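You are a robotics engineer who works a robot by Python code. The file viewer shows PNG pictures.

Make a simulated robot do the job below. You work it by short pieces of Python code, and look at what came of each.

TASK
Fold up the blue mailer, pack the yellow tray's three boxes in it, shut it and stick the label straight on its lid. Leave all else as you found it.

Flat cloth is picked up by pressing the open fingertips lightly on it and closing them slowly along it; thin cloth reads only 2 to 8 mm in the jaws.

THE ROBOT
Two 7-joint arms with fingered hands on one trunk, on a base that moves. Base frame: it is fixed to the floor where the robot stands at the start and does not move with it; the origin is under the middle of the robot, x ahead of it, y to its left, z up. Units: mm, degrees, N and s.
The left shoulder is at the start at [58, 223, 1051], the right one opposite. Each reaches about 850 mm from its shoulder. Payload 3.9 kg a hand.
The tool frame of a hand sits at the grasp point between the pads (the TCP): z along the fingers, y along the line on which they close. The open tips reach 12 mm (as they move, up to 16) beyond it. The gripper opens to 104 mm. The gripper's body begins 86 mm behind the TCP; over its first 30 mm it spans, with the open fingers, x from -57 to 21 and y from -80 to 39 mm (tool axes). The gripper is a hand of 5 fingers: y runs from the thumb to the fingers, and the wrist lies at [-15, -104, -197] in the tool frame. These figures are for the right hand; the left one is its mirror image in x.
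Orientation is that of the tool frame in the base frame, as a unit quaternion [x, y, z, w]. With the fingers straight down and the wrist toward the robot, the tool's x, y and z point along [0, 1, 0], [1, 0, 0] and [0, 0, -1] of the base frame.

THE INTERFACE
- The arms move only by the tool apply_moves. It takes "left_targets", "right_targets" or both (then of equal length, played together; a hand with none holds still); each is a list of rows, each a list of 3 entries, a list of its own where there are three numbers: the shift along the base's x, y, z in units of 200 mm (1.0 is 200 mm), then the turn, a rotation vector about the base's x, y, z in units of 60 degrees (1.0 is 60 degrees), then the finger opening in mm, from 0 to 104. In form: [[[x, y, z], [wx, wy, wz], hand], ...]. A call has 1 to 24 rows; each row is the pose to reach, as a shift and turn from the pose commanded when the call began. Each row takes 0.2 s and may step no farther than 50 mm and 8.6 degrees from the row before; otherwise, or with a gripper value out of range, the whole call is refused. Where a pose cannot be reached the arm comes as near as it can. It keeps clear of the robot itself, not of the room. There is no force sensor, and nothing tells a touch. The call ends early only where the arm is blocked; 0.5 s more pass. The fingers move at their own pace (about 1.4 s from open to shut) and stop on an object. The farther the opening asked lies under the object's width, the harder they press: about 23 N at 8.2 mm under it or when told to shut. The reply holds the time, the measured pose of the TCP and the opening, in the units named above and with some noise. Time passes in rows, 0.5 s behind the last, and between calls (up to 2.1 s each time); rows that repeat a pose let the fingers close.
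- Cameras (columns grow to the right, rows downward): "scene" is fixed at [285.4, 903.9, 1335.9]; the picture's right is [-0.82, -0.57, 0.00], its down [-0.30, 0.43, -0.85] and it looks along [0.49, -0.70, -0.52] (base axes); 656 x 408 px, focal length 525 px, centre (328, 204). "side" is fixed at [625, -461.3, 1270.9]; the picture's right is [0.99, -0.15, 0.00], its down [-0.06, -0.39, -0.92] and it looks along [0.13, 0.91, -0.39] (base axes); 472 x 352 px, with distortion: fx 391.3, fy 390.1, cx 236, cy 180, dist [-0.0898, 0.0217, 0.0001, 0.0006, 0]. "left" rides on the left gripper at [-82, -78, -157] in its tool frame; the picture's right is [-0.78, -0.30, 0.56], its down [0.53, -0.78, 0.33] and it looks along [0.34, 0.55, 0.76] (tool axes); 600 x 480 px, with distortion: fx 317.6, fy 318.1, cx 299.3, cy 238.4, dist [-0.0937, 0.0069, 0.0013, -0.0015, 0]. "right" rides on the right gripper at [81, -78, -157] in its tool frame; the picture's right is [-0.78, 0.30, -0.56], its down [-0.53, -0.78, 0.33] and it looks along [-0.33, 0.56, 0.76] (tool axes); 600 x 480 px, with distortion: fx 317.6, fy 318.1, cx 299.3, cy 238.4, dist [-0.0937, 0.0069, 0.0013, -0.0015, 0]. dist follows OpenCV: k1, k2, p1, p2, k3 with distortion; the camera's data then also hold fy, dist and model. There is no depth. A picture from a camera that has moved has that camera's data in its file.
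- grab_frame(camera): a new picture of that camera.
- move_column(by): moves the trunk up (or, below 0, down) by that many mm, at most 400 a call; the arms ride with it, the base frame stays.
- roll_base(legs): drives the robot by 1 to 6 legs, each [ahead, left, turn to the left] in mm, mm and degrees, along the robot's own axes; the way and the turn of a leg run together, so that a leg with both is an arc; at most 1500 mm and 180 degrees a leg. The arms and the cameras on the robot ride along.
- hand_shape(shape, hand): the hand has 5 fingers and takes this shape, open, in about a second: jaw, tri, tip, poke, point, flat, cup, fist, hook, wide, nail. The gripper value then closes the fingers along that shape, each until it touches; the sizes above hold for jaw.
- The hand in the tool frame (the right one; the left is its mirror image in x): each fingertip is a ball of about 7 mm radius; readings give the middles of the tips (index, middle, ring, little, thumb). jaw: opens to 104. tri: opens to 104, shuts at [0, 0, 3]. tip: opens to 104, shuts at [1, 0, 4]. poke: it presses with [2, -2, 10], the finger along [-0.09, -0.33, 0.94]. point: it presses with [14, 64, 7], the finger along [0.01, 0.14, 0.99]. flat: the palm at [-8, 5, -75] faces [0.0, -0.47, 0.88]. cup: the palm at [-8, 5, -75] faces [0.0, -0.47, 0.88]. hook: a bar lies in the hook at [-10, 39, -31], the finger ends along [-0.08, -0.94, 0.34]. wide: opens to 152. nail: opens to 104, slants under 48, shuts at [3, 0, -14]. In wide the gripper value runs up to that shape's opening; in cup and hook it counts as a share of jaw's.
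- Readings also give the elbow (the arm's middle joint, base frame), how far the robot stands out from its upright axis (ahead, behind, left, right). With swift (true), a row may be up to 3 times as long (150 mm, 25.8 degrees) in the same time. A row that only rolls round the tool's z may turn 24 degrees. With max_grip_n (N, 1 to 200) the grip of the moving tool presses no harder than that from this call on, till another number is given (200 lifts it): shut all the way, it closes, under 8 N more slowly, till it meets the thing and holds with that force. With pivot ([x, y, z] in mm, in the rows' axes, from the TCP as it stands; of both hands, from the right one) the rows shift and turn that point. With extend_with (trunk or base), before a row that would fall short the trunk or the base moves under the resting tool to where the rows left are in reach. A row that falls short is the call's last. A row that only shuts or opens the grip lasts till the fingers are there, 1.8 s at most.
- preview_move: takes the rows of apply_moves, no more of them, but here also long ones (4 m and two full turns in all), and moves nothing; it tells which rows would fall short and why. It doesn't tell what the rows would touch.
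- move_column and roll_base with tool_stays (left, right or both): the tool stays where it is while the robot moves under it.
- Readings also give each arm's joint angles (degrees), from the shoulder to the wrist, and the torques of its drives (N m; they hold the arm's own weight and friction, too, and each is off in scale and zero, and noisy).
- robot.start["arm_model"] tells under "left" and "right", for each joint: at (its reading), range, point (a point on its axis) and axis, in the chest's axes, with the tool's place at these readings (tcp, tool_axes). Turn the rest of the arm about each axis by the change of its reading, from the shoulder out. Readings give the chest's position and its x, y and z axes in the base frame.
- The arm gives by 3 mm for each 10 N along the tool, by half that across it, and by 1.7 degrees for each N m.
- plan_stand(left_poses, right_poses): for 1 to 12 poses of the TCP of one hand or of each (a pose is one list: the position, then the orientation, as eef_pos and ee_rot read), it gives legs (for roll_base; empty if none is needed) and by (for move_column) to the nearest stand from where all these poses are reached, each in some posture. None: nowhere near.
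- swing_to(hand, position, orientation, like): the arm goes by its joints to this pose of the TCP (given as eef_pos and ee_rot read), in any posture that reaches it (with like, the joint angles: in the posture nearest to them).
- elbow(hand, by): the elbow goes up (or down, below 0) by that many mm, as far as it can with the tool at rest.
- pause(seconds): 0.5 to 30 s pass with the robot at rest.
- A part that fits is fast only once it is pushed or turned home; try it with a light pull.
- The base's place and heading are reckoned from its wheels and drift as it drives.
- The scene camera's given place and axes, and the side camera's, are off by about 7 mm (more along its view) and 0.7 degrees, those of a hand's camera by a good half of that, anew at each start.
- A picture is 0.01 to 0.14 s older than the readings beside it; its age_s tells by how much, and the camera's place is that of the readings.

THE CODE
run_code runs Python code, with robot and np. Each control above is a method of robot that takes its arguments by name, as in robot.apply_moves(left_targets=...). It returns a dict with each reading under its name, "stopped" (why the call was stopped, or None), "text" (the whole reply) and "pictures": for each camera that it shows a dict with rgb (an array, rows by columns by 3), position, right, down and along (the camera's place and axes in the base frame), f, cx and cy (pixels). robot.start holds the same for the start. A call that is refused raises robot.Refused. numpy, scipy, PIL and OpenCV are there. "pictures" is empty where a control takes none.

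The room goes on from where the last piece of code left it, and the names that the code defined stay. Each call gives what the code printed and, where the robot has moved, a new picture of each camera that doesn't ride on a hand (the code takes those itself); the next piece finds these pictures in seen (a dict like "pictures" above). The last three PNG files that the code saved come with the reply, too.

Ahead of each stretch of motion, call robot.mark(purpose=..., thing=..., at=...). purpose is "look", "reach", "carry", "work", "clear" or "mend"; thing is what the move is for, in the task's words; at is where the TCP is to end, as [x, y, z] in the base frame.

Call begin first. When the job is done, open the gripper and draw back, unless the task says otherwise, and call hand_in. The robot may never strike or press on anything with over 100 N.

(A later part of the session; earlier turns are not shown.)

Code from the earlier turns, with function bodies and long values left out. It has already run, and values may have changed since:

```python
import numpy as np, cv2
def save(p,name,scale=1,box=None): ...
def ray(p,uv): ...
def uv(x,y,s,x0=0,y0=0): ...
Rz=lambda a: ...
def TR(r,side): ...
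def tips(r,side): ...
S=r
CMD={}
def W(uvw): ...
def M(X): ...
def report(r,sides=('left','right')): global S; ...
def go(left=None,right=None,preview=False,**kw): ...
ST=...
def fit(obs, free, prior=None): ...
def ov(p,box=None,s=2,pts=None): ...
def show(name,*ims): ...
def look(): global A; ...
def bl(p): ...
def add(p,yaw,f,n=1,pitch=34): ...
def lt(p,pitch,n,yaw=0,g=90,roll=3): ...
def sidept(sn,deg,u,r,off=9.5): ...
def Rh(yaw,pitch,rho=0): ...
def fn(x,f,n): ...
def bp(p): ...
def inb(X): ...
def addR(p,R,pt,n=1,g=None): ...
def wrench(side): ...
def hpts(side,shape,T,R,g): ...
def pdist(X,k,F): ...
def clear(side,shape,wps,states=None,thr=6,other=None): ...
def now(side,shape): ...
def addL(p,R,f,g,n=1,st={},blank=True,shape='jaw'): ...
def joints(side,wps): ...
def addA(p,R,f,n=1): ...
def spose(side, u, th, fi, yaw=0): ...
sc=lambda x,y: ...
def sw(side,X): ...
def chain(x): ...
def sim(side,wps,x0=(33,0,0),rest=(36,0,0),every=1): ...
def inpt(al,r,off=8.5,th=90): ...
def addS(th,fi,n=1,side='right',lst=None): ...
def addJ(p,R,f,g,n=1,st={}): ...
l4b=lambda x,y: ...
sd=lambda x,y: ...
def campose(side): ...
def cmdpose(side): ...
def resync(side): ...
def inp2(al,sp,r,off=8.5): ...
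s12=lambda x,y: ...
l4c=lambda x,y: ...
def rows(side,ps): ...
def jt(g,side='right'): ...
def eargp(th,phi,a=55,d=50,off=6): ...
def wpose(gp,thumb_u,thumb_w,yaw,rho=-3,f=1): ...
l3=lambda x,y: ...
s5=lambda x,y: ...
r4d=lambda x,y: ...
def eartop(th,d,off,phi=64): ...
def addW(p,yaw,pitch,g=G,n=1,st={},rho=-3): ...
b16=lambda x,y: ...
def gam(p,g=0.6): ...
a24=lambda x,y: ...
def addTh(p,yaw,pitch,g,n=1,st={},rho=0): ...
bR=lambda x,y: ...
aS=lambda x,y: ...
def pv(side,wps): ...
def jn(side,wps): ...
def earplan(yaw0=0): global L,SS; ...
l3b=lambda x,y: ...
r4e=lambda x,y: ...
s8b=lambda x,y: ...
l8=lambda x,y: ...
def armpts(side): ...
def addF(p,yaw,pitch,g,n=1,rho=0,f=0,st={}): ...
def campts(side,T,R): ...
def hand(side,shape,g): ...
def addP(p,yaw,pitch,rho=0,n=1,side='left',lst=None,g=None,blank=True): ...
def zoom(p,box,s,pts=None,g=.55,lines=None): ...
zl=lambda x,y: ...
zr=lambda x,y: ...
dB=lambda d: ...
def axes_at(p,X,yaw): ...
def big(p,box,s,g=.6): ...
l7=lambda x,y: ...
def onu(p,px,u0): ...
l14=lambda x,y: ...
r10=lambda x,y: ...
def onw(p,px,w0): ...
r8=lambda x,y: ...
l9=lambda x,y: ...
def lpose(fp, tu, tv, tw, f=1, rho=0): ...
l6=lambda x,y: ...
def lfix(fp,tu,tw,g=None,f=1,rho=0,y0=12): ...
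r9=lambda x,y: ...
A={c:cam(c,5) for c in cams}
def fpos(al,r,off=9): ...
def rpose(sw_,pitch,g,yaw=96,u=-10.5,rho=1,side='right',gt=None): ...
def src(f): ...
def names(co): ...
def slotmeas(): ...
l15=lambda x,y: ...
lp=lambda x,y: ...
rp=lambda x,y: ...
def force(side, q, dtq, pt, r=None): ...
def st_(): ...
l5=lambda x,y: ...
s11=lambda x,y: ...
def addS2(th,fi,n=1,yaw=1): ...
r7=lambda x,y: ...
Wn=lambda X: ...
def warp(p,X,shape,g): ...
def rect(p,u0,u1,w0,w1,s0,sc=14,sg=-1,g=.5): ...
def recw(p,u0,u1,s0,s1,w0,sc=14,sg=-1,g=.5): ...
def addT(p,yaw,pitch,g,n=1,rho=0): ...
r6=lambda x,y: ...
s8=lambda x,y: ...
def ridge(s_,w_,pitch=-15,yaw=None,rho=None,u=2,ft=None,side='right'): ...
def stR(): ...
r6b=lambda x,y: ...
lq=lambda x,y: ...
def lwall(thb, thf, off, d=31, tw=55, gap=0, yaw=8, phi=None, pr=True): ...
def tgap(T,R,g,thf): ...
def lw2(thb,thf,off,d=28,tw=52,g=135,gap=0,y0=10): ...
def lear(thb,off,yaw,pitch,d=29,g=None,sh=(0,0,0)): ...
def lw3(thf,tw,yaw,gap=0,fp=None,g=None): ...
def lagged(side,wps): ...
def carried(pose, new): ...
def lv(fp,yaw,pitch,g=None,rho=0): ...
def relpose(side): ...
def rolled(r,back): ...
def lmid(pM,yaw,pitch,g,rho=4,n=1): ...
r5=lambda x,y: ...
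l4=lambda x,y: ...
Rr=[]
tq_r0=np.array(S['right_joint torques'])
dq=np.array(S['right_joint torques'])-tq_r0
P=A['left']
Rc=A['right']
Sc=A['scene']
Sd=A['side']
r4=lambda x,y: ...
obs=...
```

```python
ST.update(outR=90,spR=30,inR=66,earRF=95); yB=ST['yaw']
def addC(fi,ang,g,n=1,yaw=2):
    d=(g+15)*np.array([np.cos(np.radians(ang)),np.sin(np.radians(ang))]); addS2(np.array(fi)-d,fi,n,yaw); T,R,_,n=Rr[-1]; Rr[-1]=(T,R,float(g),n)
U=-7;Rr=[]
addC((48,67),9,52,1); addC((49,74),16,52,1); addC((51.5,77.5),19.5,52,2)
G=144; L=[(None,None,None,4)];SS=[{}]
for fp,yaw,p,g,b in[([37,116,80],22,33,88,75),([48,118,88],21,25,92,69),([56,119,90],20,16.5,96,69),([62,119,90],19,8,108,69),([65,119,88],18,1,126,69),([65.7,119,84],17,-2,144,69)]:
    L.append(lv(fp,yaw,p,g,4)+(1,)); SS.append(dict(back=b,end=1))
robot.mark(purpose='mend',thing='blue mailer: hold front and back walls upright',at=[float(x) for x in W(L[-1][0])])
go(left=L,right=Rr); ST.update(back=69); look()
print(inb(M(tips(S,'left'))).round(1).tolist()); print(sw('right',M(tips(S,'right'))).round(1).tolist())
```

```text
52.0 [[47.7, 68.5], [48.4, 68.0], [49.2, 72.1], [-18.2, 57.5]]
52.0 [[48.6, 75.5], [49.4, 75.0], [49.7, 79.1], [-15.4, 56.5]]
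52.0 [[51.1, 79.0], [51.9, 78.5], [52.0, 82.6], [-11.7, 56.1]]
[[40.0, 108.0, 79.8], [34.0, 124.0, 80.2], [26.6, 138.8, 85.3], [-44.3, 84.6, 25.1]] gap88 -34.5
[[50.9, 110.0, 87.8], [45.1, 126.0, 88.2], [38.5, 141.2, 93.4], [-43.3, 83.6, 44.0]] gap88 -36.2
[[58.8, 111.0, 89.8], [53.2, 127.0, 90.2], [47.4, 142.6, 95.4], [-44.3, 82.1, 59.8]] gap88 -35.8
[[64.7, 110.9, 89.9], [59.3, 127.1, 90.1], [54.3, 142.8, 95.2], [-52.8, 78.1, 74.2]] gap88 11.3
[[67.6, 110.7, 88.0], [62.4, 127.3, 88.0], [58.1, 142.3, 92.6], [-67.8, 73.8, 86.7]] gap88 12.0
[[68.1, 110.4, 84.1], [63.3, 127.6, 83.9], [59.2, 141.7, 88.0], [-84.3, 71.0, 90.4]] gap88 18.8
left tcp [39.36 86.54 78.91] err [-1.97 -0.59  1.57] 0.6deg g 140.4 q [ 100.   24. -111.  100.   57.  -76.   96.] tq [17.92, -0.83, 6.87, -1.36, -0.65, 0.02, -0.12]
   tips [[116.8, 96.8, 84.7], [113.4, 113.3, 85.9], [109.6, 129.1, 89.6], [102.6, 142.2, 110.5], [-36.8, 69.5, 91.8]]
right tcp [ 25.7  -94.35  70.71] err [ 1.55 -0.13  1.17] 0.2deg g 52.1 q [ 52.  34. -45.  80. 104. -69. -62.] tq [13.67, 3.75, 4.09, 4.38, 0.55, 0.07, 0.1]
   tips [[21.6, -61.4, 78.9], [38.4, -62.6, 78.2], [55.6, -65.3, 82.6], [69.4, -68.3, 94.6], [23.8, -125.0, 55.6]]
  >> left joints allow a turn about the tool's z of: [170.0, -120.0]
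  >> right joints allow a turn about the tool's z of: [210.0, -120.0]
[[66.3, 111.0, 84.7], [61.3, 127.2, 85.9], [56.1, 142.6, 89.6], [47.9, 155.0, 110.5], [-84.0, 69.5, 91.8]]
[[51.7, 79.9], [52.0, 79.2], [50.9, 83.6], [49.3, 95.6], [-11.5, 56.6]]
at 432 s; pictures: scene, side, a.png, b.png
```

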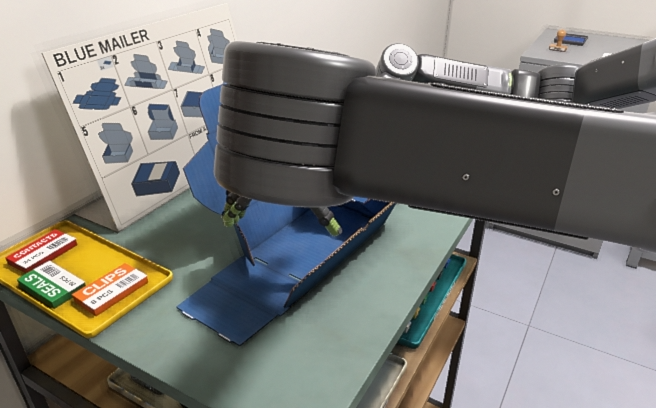

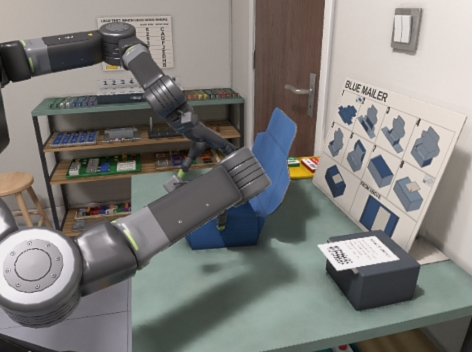

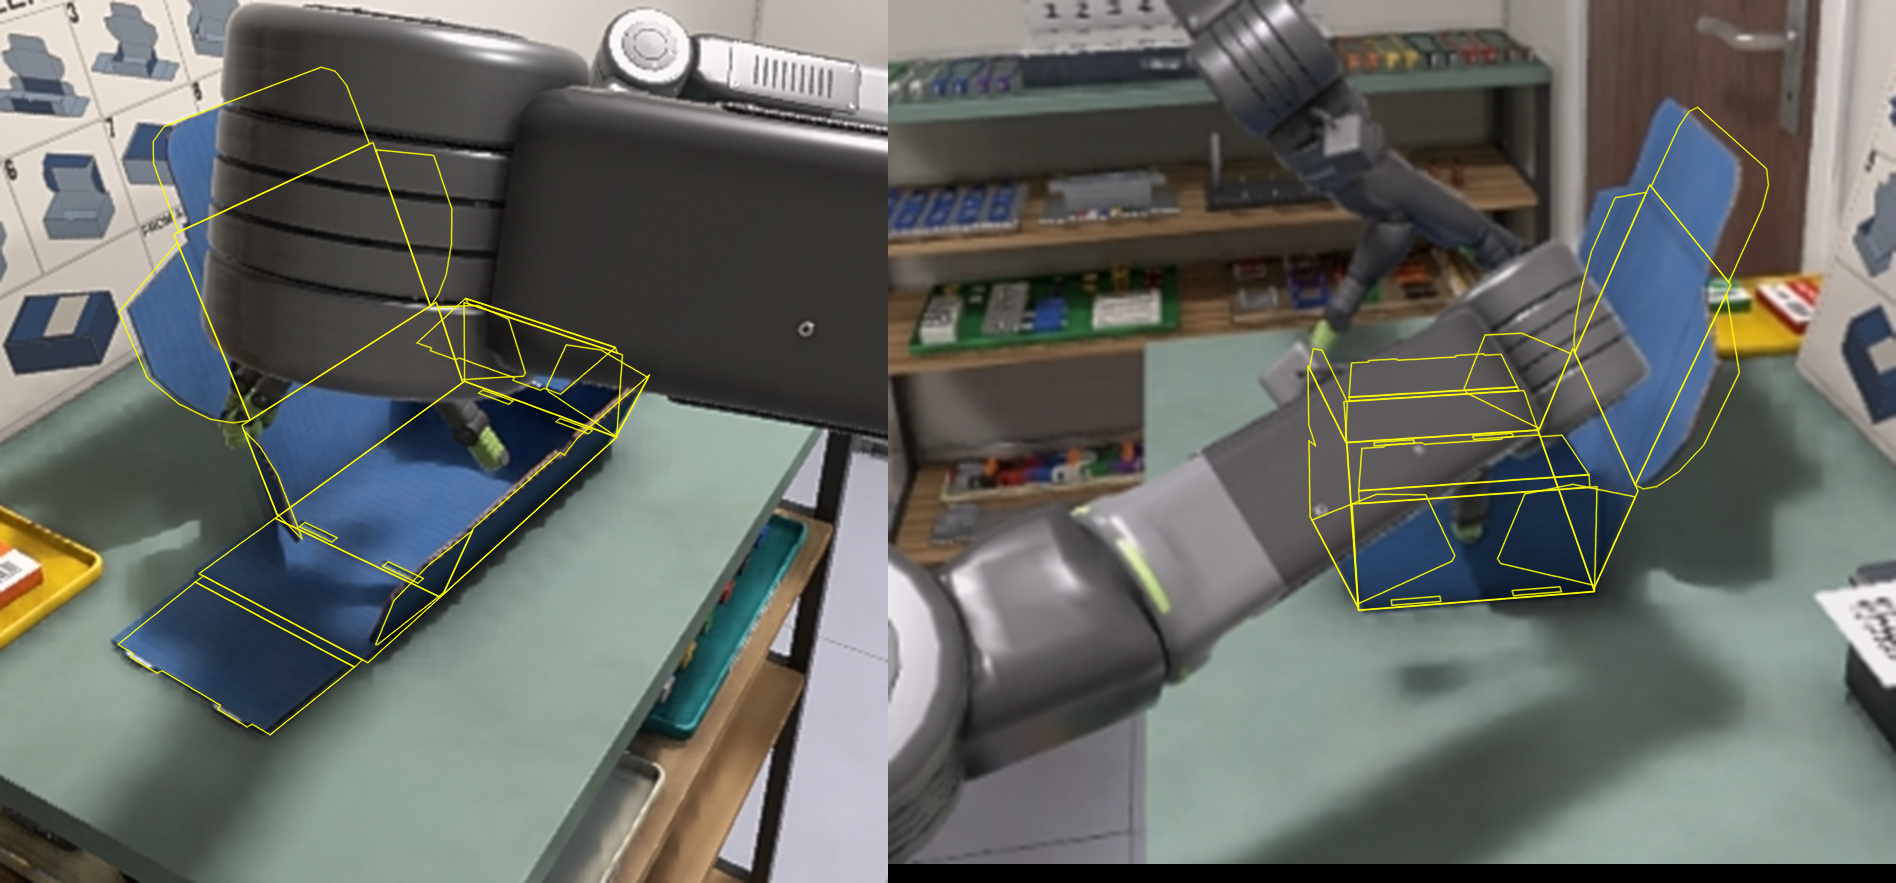

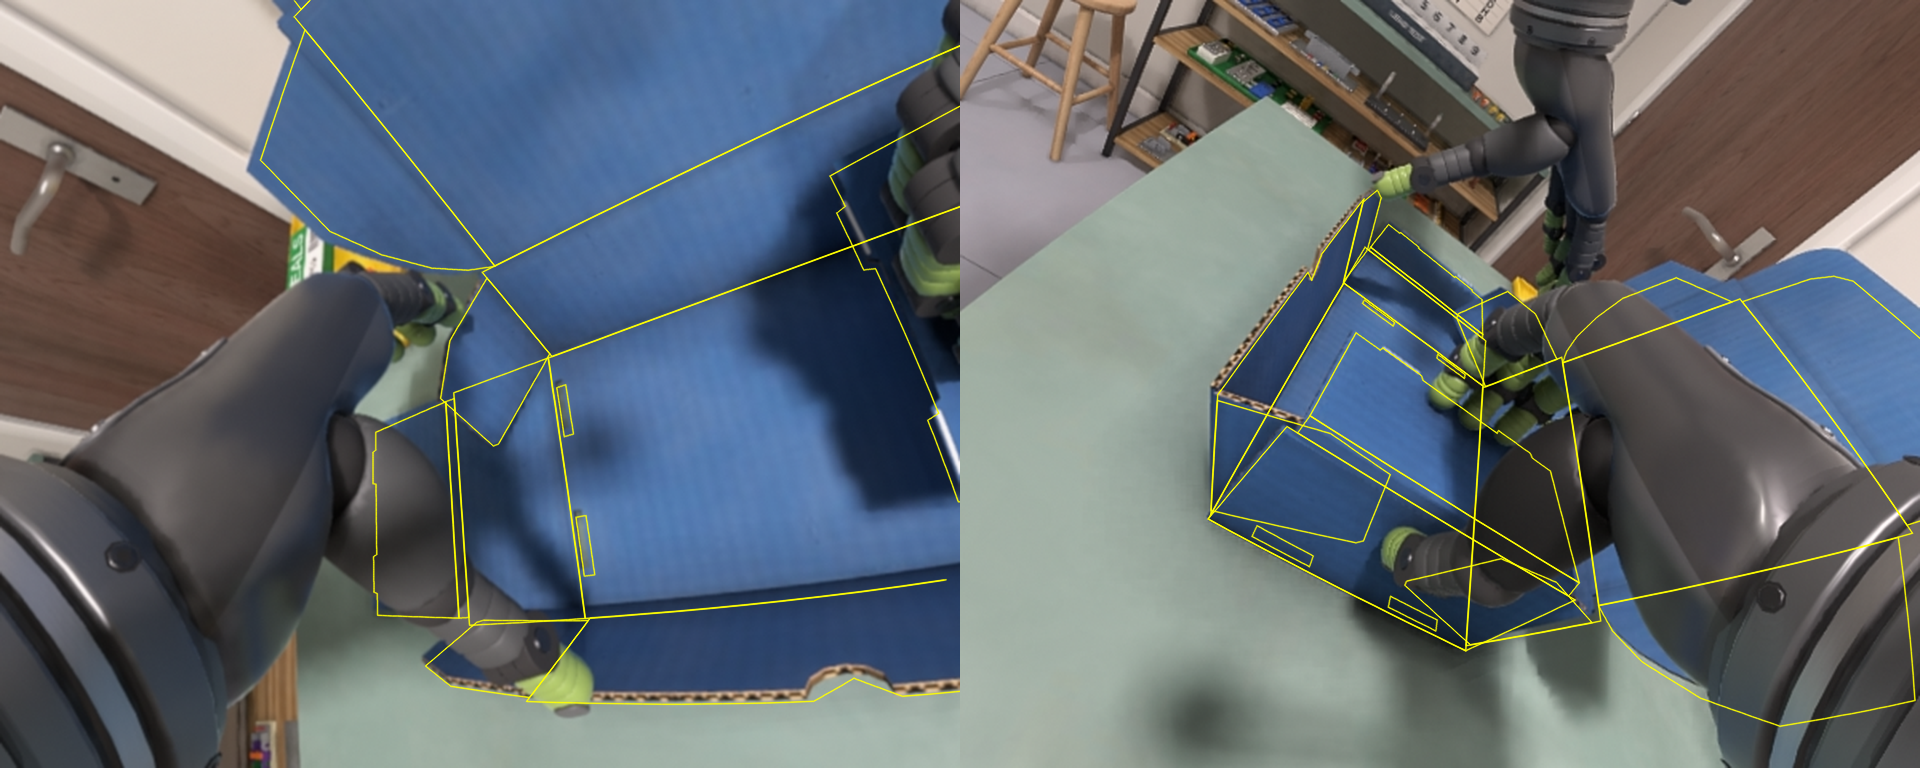

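```python
look(); save(A['left'],'l.png',5,(200,100,440,320))
```

```text
at 432 s; pictures: a.png, b.png, l.png
```

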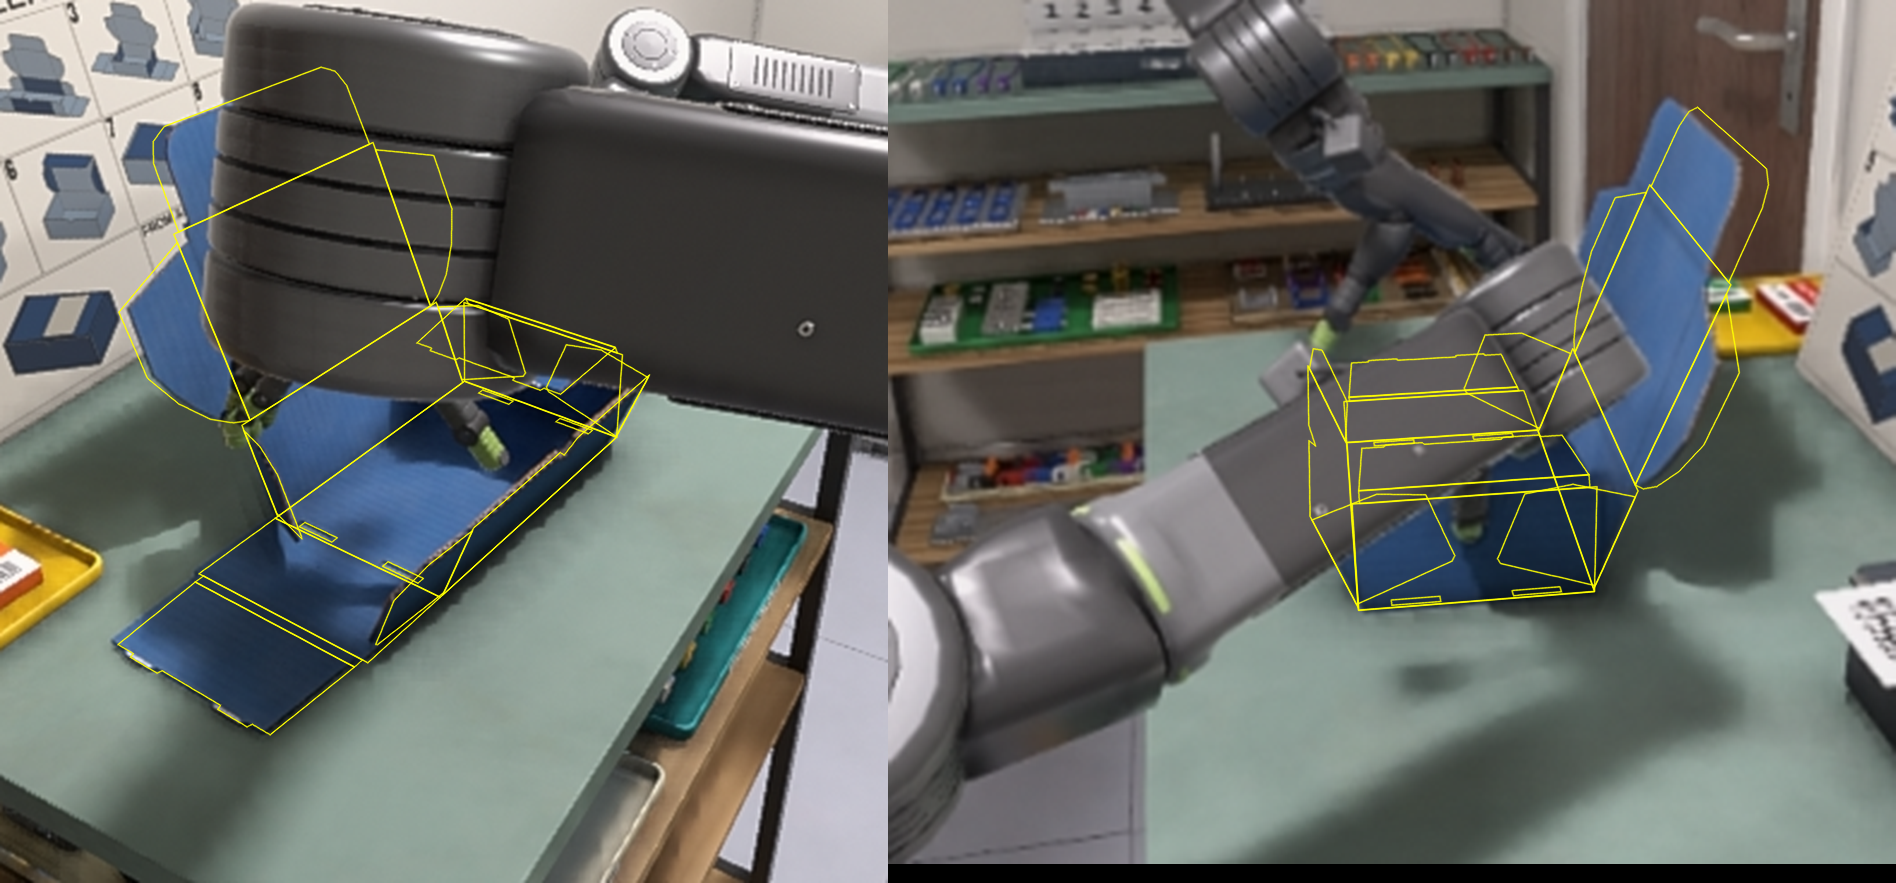

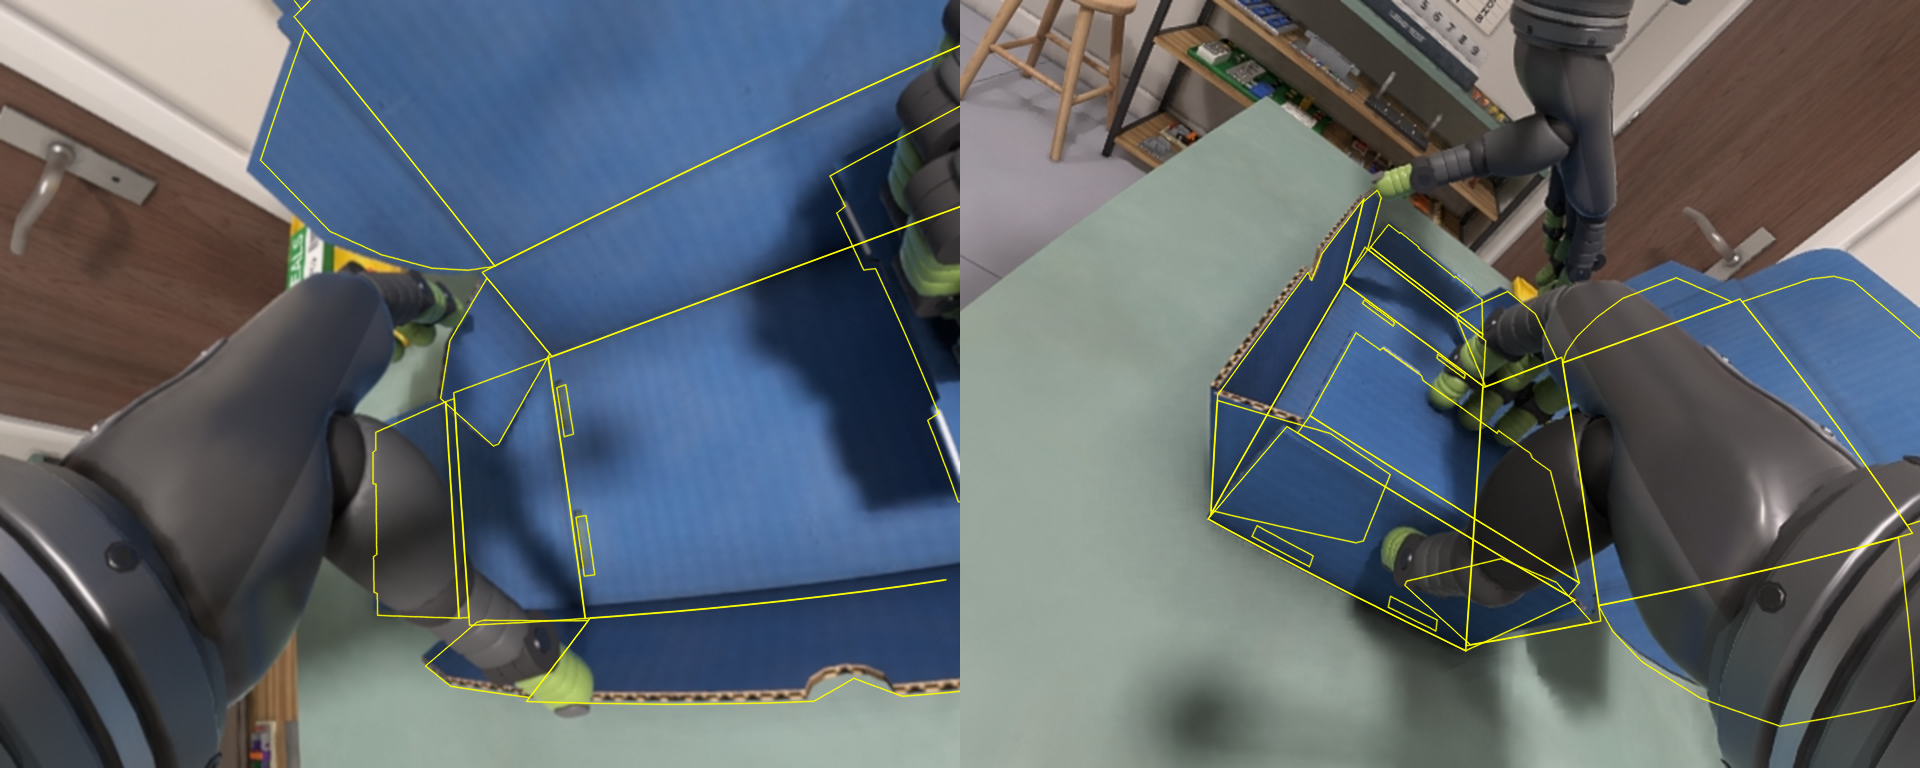

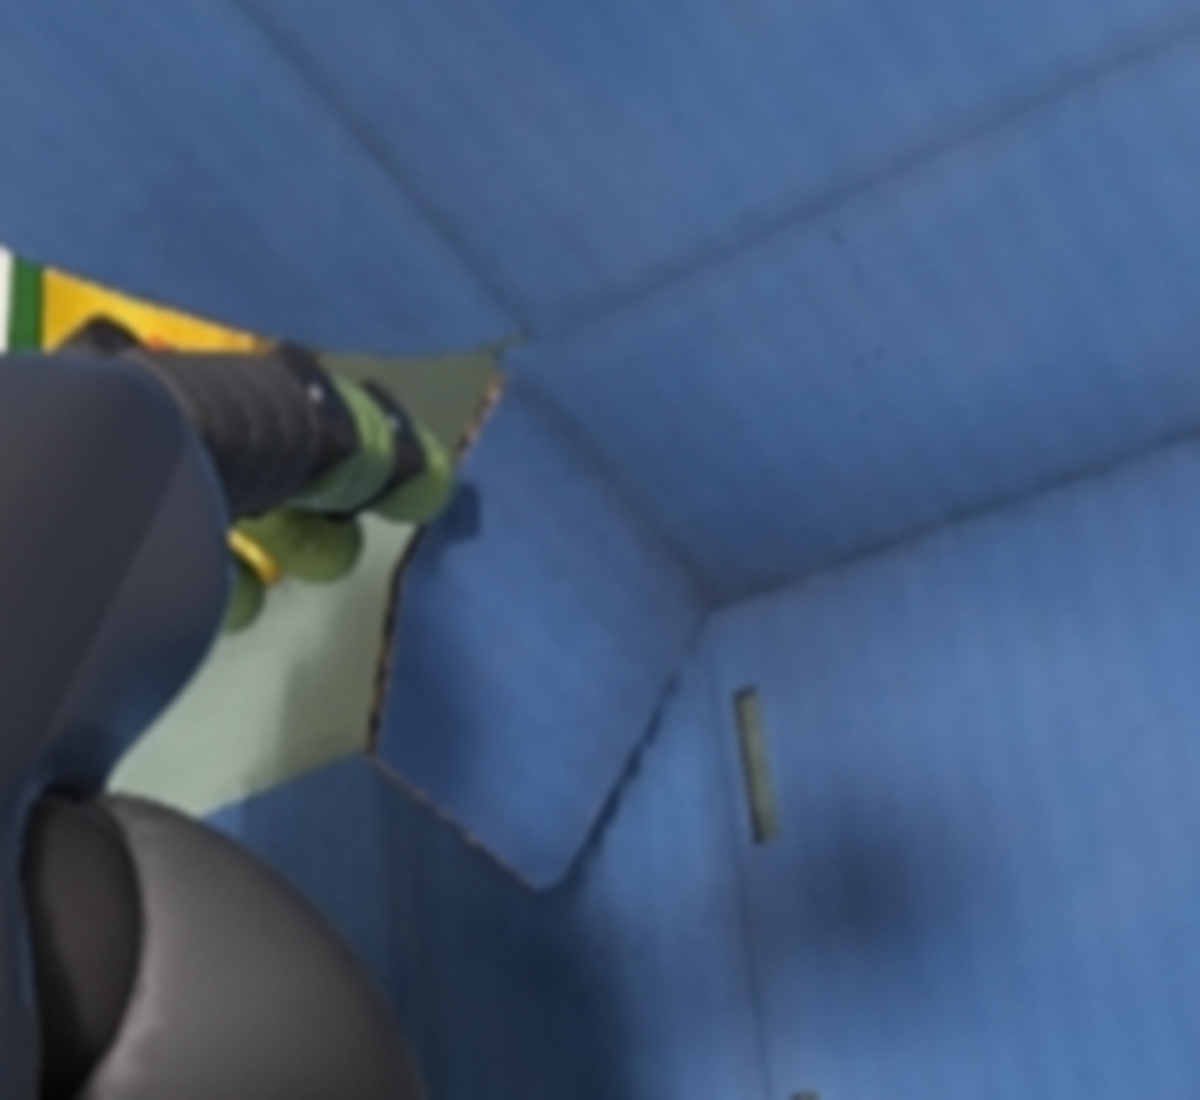

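```python
P=A['left']; Rc=A['right']; Sc=A['scene']; Sd=A['side']
obs=[(P,l5(500,378),'earLB',(131.5,104.5,-1)),(P,l5(398,570),'earLB',(129.5,142.5,-1)),(P,l5(370,753),'earLB',(116.5,166.7,-1)),(P,l5(541,893),'earLB',(73,166.7,-1)),(P,l5(520,333),'back',(135.5,97)),(P,b16(248,169),'dustL',(236,155.3)),
(P,l5(748,690),'base',(49,101.8)),(P,l5(765,840),'base',(21,101.8)),(P,b16(422,660),'earLF',(-116.5,166.7,-1)),(P,b16(808,695),'front',(-134,11,-1)),
(Rc,bR(1213,388),'front',(-134,-104.5,-1.5)),(Rc,bR(1209,519),'outR',(-68,-107,-2)),(Rc,bR(1466,651),'outR',(68,-107,-2)),(Sc,a24(111,641),'inL',(60,248)),(Sc,a24(266,731),'inL',(-60,248)),(Sc,a24(127,310),'dustL',(236,155.3))]
fit(obs,['u','v','yaw','front','back','earLB']); yB=ST['yaw']
report(robot.pause(seconds=0.5)) if False else None
print(inb(M(tips(S,'left'))).round(1).tolist())
Rc_,Tc_=None,None
for b in (ST['back'],78,83,87,89,91): print(round(b,1),eartop(b,29,0,ST['earLB']).round(1))
for q in (l5(405,480),l5(318,545)): 
    o,v=ray(P,q); print('tip ray at w85',onw(P,q,85))
```

```text
{'u': 42.6, 'v': -6.4, 'yaw': -5.9, 'front': 68.4, 'back': 73.3, 'earLB': 61.0} res [[1.8, -1.0], [0.0, 1.7], [0.7, 0.9], [-0.6, -1.4], [3.5, 0.8], [0.5, -0.4], [-0.4, 0.4], [0.6, 0.9], [0.0, 0.4], [-2.2, 2.8], [1.8, 1.0], [0.7, 0.6], [0.4, 1.5], [0.1, 0.3], [-2.1, 0.8], [-0.2, -0.3]]
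[[63.1, 110.2, 84.7], [58.1, 126.3, 85.9], [52.7, 141.7, 89.6], [44.4, 154.0, 110.5], [-86.8, 67.3, 91.8]]
73.3 [ 62.  119.5  66.5]
78 [ 56.6 119.5  65.8]
83 [ 50.9 119.5  64.5]
87 [ 46.4 119.5  63.2]
89 [ 44.2 119.5  62.4]
91 [ 42.1 119.5  61.5]
tip ray at w85 [ 58.  108.3  85. ]
tip ray at w85 [ 54.  124.9  85. ]
at 432 s; pictures: none, as the robot has not moved
```

```python
G=144; L=[];SS=[]
for fp,yaw,p,b,n in[([63,119.4,72],17,-3,73.3,1),([59.5,119.4,67.5],17,-3.5,76,1),([53,119.4,64.5],17,-3,81,1),([47,119.4,62],17,-1,86,1),([42,119.2,58.5],17,3,90,2)]:
    L.append(lv(fp,yaw,p,G,4)+(n,)); SS.append(dict(back=b,end=1)); print('gap front',round(tgap(*L[-1][:3],ST['front']),1))
clear('left','jaw',L,SS,thr=8,other=armpts('right'))
tq_l0=np.array(S['left_joint torques'])
robot.mark(purpose='work',thing='blue mailer: stand the back wall upright',at=[float(x) for x in W(L[-1][0])])
go(left=L); ST.update(back=90); look(); save(A['left'],'l.png',5,(200,100,440,320))
print(inb(M(tips(S,'left'))).round(1).tolist()); print(sw('right',M(tips(S,'right'))).round(1).tolist())
print('left F',force('left',S['left_joint angles'],np.array(S['left_joint torques'])-tq_l0,[2,78,-5]))
```

```text
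[[65.4, 110.8, 72.1], [60.6, 128.0, 71.9], [56.6, 142.1, 76.0], [-86.9, 71.2, 81.2]] gap88 12.8
gap front 12.2
[[61.9, 110.8, 67.6], [57.1, 128.0, 67.4], [53.1, 142.1, 71.5], [-90.2, 71.2, 78.1]] gap88 13.5
gap front 8.3
[[55.4, 110.8, 64.6], [50.6, 128.0, 64.4], [46.6, 142.1, 68.5], [-96.9, 71.2, 73.7]] gap88 17.0
gap front 4.2
[[49.4, 110.8, 62.1], [44.6, 128.0, 61.9], [40.5, 142.1, 66.0], [-103.2, 71.5, 65.7]] gap88 19.0
gap front 2.0
[[44.4, 110.6, 58.5], [39.6, 127.8, 58.5], [35.3, 141.8, 62.5], [-108.3, 72.1, 51.2]] gap88 18.5
gap front 0.9
0 wp 0 {'earLB': (-0.1, 'm2')}
1 wp 1 {'earLB': (-1.5, 'i2')}
2 wp 2 {'front': (4.7, 't2'), 'earLB': (-1.7, 'm2')}
3 wp 3 {'front': (2.5, 't2'), 'earLB': (-1.9, 'm2')}
4 wp 4 {'front': (1.8, 't2'), 'earLB': (-2.2, 'i2')}
5 wp 4 {'front': (1.4, 't2'), 'earLB': (-2.8, 'm2')}
left tcp [20.67 89.85 51.21] err [-0.96 -1.74  6.09] 1.7deg g 144.9 q [  96.   24. -115.  106.   44.  -77.  106.] tq [12.73, 0.15, 3.19, -0.03, 0.73, 0.33, -0.26]
   tips [[100.6, 98.3, 69.0], [96.8, 115.2, 67.6], [93.1, 131.0, 71.6], [83.5, 145.5, 94.5], [-59.8, 74.0, 55.9]]
right tcp [ 24.96 -94.79  70.11] err [ 0.81 -0.57  0.57] 0.1deg g 52.2 q [ 52.  34. -45.  79. 104. -69. -63.] tq [14.23, 4.01, 4.05, 4.75, 0.36, 0.1, 0.17]
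   tips [[20.9, -61.8, 78.3], [37.6, -63.0, 77.6], [54.9, -65.8, 82.0], [68.7, -68.7, 93.9], [23.0, -125.5, 55.0]]
  >> left joints allow a turn about the tool's z of: [60.0, -100.0]
[[46.9, 110.1, 69.0], [41.4, 126.5, 67.6], [36.1, 141.8, 71.6], [25.0, 155.3, 94.5], [-110.2, 69.4, 55.9]]
[[49.6, 79.3], [50.1, 78.6], [49.2, 83.0], [47.7, 94.9], [-13.5, 56.0]]
left F (array([ 0.8, -1.2,  8.6]), array([-0.1,  0.5, -0.4,  0.7, -0.4,  0.1, -0.1]))
at 434 s; pictures: scene, side, a.png, b.png, l.png
```

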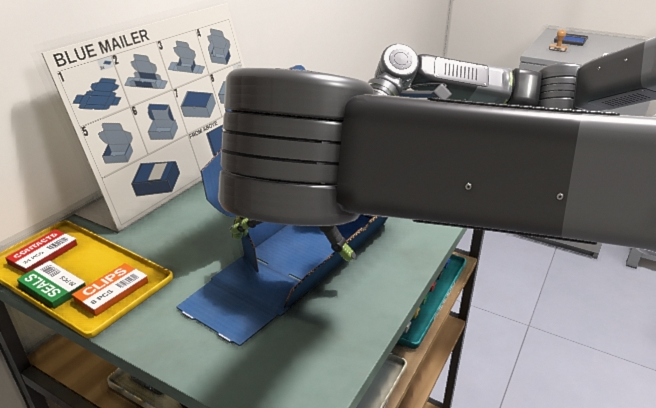

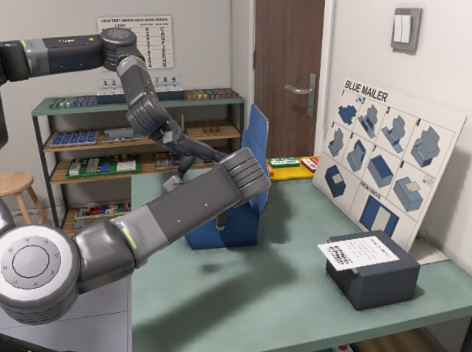

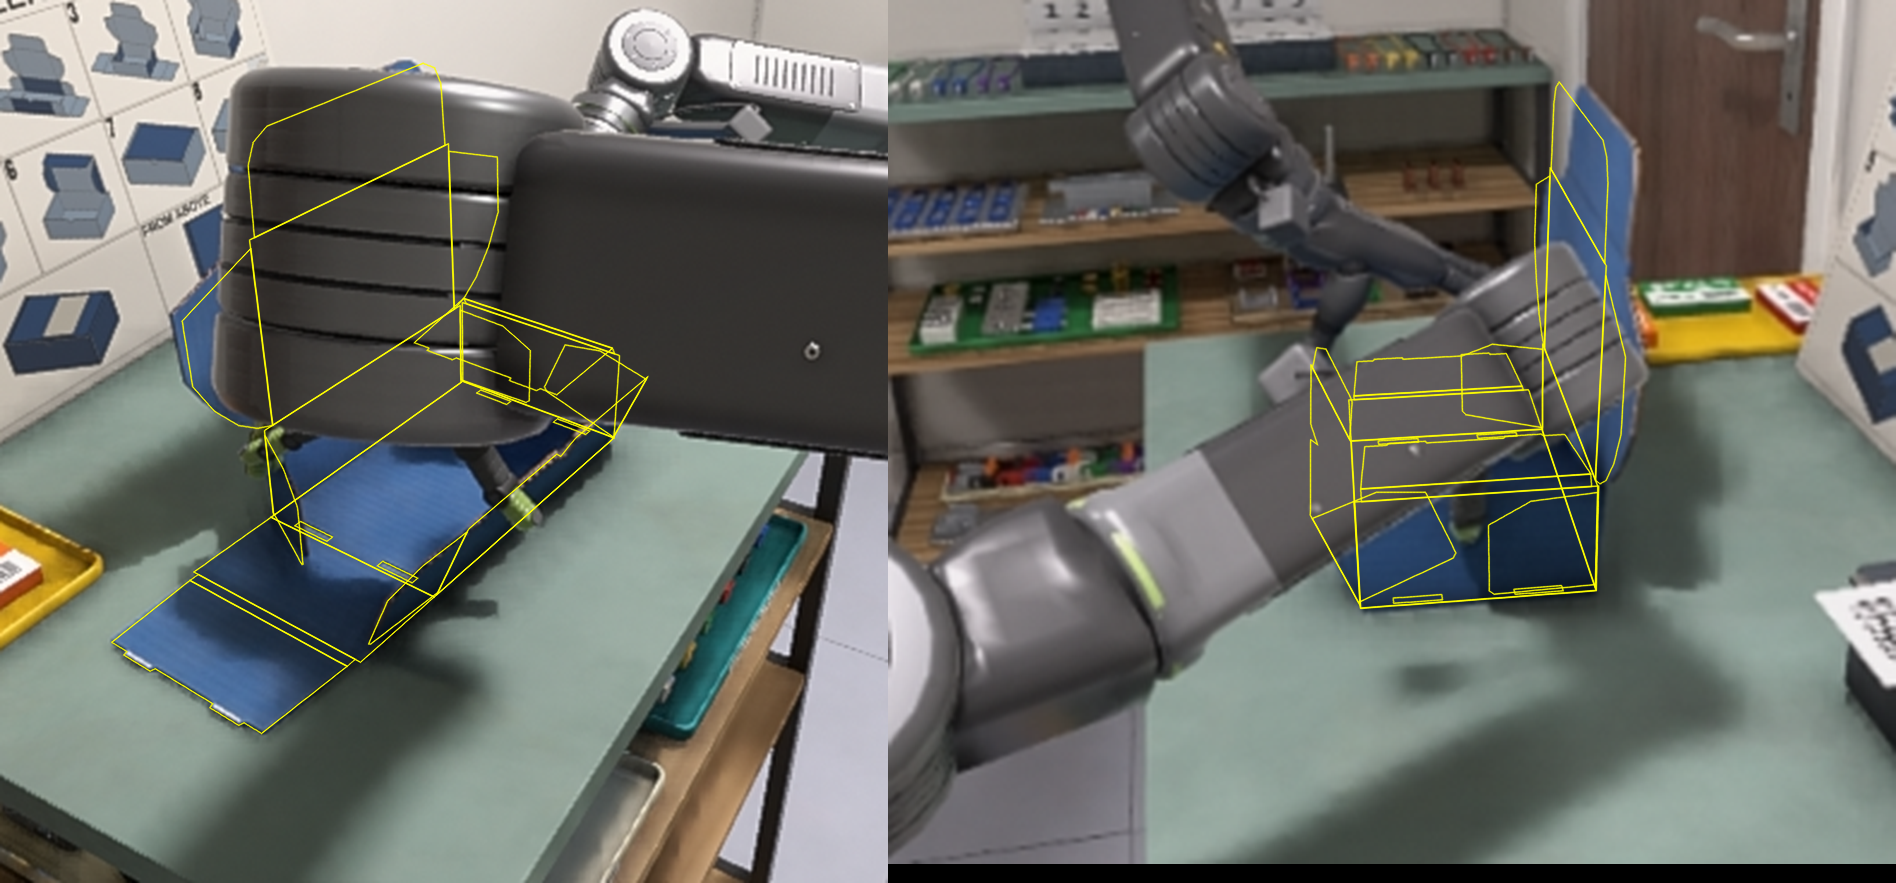

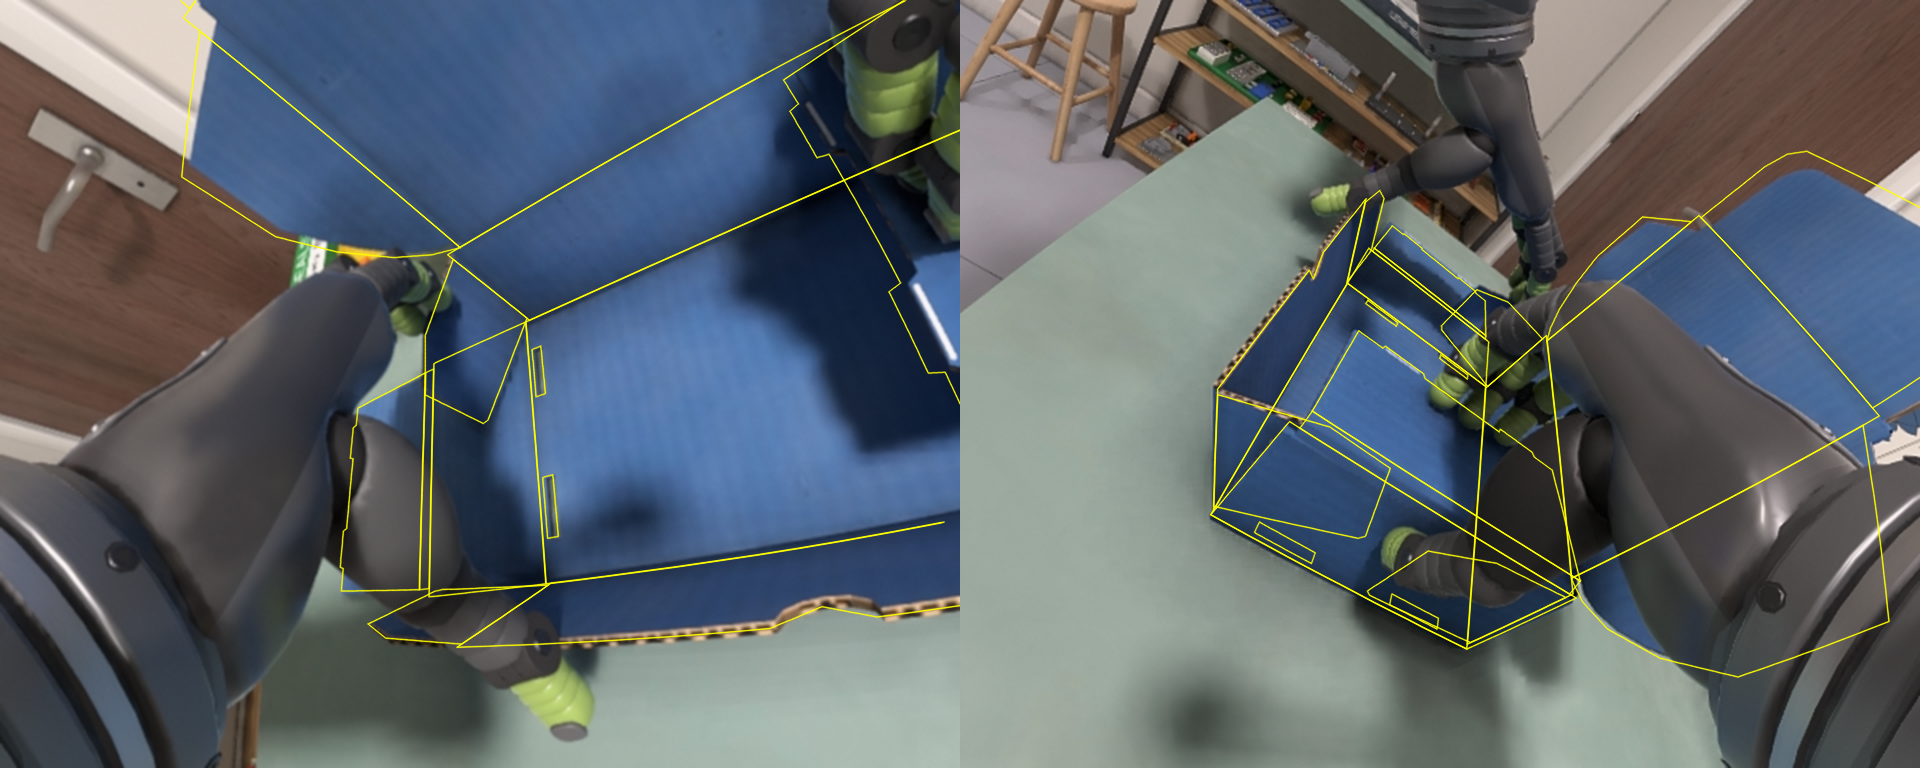

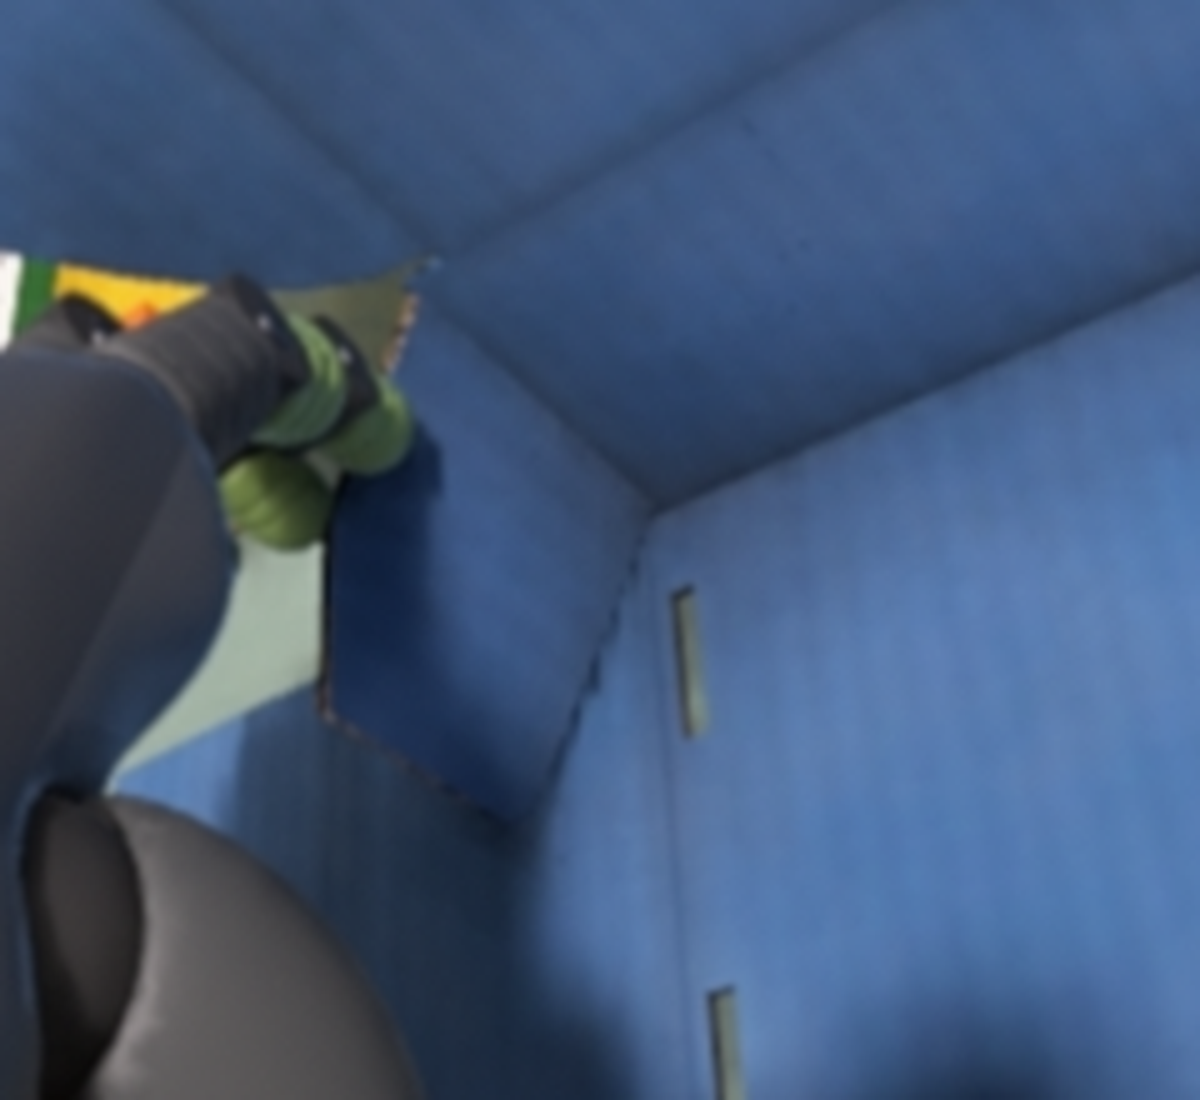

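```python
P=A['left']; Rc=A['right']; Sc=A['scene']; Sd=A['side']
obs=[(P,l5(413,297),'earLB',(131.5,104.5,-1)),(P,l5(323,708),'earLB',(116.5,166.7,-1)),(P,l5(513,832),'earLB',(73,166.7,-1)),(P,l5(437,260),'back',(135.5,97)),(P,b16(190,159),'dustL',(236,155.3)),
(P,l5(683,590),'base',(49,101.8)),(P,l5(696,737),'base',(21,101.8)),(P,l5(722,990),'base',(-21,101.8)),(P,b16(775,628),'front',(-134,11,-1)),
(Rc,bR(1217,384),'front',(-134,-104.5,-1.5)),(Rc,bR(1211,516),'outR',(-68,-107,-2)),(Rc,bR(1467,649),'outR',(68,-107,-2)),(Sc,a24(111,641),'inL',(60,248)),(Sc,a24(263,732),'inL',(-60,248)),(Sc,a24(171,315),'dustL',(236,155.3))]
fit(obs,['u','v','yaw','front','back','earLB']); yB=ST['yaw']
Tl,Rl=TR(S,'left'); ftl=np.array(S['left_fingertips']); midA=M(Tl+Rl@ftl[:2].mean(0)); print('mid actual',inb(midA).round(1),'cmd',inb(M(CMD['left'][0]+CMD['left'][1]@jt(G,'left')[:2].mean(0))).round(1),relpose('left'))
Teff=M(Tl+Rl@(ftl[4]-jt(G,'left')[4]))
for dy in (0,10,15,17,19,21):
    Q=Rz(np.radians(dy)); T_=midA+Q@(Teff-midA)+dB([-2.5,0,-1]); print(dy,[round(tgap(T_,Q@Rl,G,f_),1) for f_ in (ST['front'],80,86,88.5,90)])
```

```text
{'u': 42.1, 'v': -6.6, 'yaw': -5.7, 'front': 69.6, 'back': 86.1, 'earLB': 64.9} res [[-0.1, -0.7], [0.6, 0.8], [-0.4, -2.1], [0.2, -1.2], [-0.1, 0.7], [-1.3, 0.1], [-1.1, 0.3], [-1.7, 0.5], [-1.8, 0.3], [-0.7, 3.2], [-2.4, 1.9], [-0.8, 2.3], [0.8, 0.7], [0.2, 0.6], [-0.7, 0.5]]
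mid actual [[ 45.  118.5  68.3]] cmd [[ 42.9 119.4  58.5]] (array([-30.2,  95.7,  45.1]), (np.float64(16.8), np.float64(3.0), np.float64(4.0)))
0 [np.float64(7.0), np.float64(16.2), np.float64(22.1), np.float64(24.7), np.float64(26.2)]
10 [np.float64(-2.7), np.float64(6.3), np.float64(12.5), np.float64(14.9), np.float64(16.5)]
15 [np.float64(-14.5), np.float64(0.3), np.float64(5.9), np.float64(8.6), np.float64(10.2)]
17 [np.float64(-16.2), np.float64(-2.7), np.float64(3.1), np.float64(5.7), np.float64(7.3)]
19 [np.float64(-18.7), np.float64(-5.9), np.float64(0.3), np.float64(2.8), np.float64(4.3)]
21 [np.float64(-26.5), np.float64(-8.6), np.float64(-2.6), np.float64(-0.2), np.float64(1.3)]
at 434 s; pictures: none, as the robot has not moved
```

```python
L=[];SS=[]
for fp,yaw,p,n in[([42.6,119.4,58.3],23,3,1),([42.2,119.4,58.1],28.5,2.8,1),([41.8,119.4,58],33,2.6,1),([41.4,119.4,58],37,2.5,2)]:
    L.append(lv(fp,yaw,p,G,4)+(n,)); SS.append({})
clear('left','jaw',L,None,thr=14,other=armpts('right'))
robot.mark(purpose='work',thing='blue mailer: stand the front wall upright',at=[float(x) for x in W(L[-1][0])])
go(left=L); ST.update(back=88,front=88,spR=55,inR=55); look(); save(A['left'],'l.png',5,(200,100,440,320))
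print(inb(M(tips(S,'left'))).round(1).tolist()); print(sw('right',M(tips(S,'right'))).round(1).tolist())
```

```text
[[45.9, 111.1, 58.3], [39.3, 127.7, 58.3], [33.6, 141.2, 62.3], [-102.0, 56.9, 51.0]] gap88 12.9
[[46.2, 111.4, 58.1], [38.2, 127.4, 58.1], [31.2, 140.2, 62.1], [-95.7, 43.2, 51.4]] gap88 7.2
[[46.4, 111.8, 58.0], [37.2, 127.0, 58.0], [29.2, 139.3, 62.0], [-89.7, 32.6, 51.8]] gap88 2.4
[[46.6, 112.1, 58.0], [36.2, 126.7, 58.0], [27.4, 138.4, 62.0], [-83.7, 23.6, 52.1]] gap88 -3.2
0 wp 0 {'front': (-3.3, 't2'), 'earLB': (-2.9, 'm2')}
1 wp 1 {'front': (-8.5, 't2'), 'earLB': (-3.6, 'm2')}
2 wp 2 {'front': (-8.4, 't2'), 'earLB': (-4.3, 'm2')}
3 wp 3 {'front': (-8.1, 't2'), 'earLB': (-4.5, 'm2')}
4 wp 3 {'front': (-6.0, 't2'), 'earLB': (-4.8, 'm2')}
left tcp [29.01 67.66 46.01] err [-1.29  0.88  0.73] 0.4deg g 144.3 q [  94.   14. -111.   94.   55.  -89.  116.] tq [17.28, -0.32, 6.63, -1.53, -0.59, 0.09, -0.05]
   tips [[98.2, 101.0, 59.0], [90.6, 114.4, 59.0], [83.8, 131.1, 63.9], [70.6, 141.8, 87.2], [-37.1, 25.3, 52.9]]
right tcp [ 24.63 -93.96  69.61] err [0.48 0.26 0.07] 0.1deg g 51.8 q [ 52.  34. -45.  80. 104. -69. -62.] tq [14.32, 2.98, 4.63, 5.85, 0.92, 0.32, 0.28]
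   tips [[20.7, -63.5, 77.3], [37.3, -62.2, 77.0], [54.7, -68.7, 79.8], [67.9, -70.8, 91.5], [21.8, -125.3, 54.8]]
  >> left joints allow a turn about the tool's z of: [80.0, -100.0]
[[45.1, 112.7, 59.0], [36.2, 125.2, 59.0], [27.7, 141.2, 63.9], [13.6, 150.5, 87.2], [-82.0, 23.9, 52.9]]
[[48.3, 78.3], [51.3, 78.0], [46.5, 80.8], [45.7, 92.5], [-13.1, 55.8]]
at 436 s; pictures: scene, side, a.png, b.png, l.png
```

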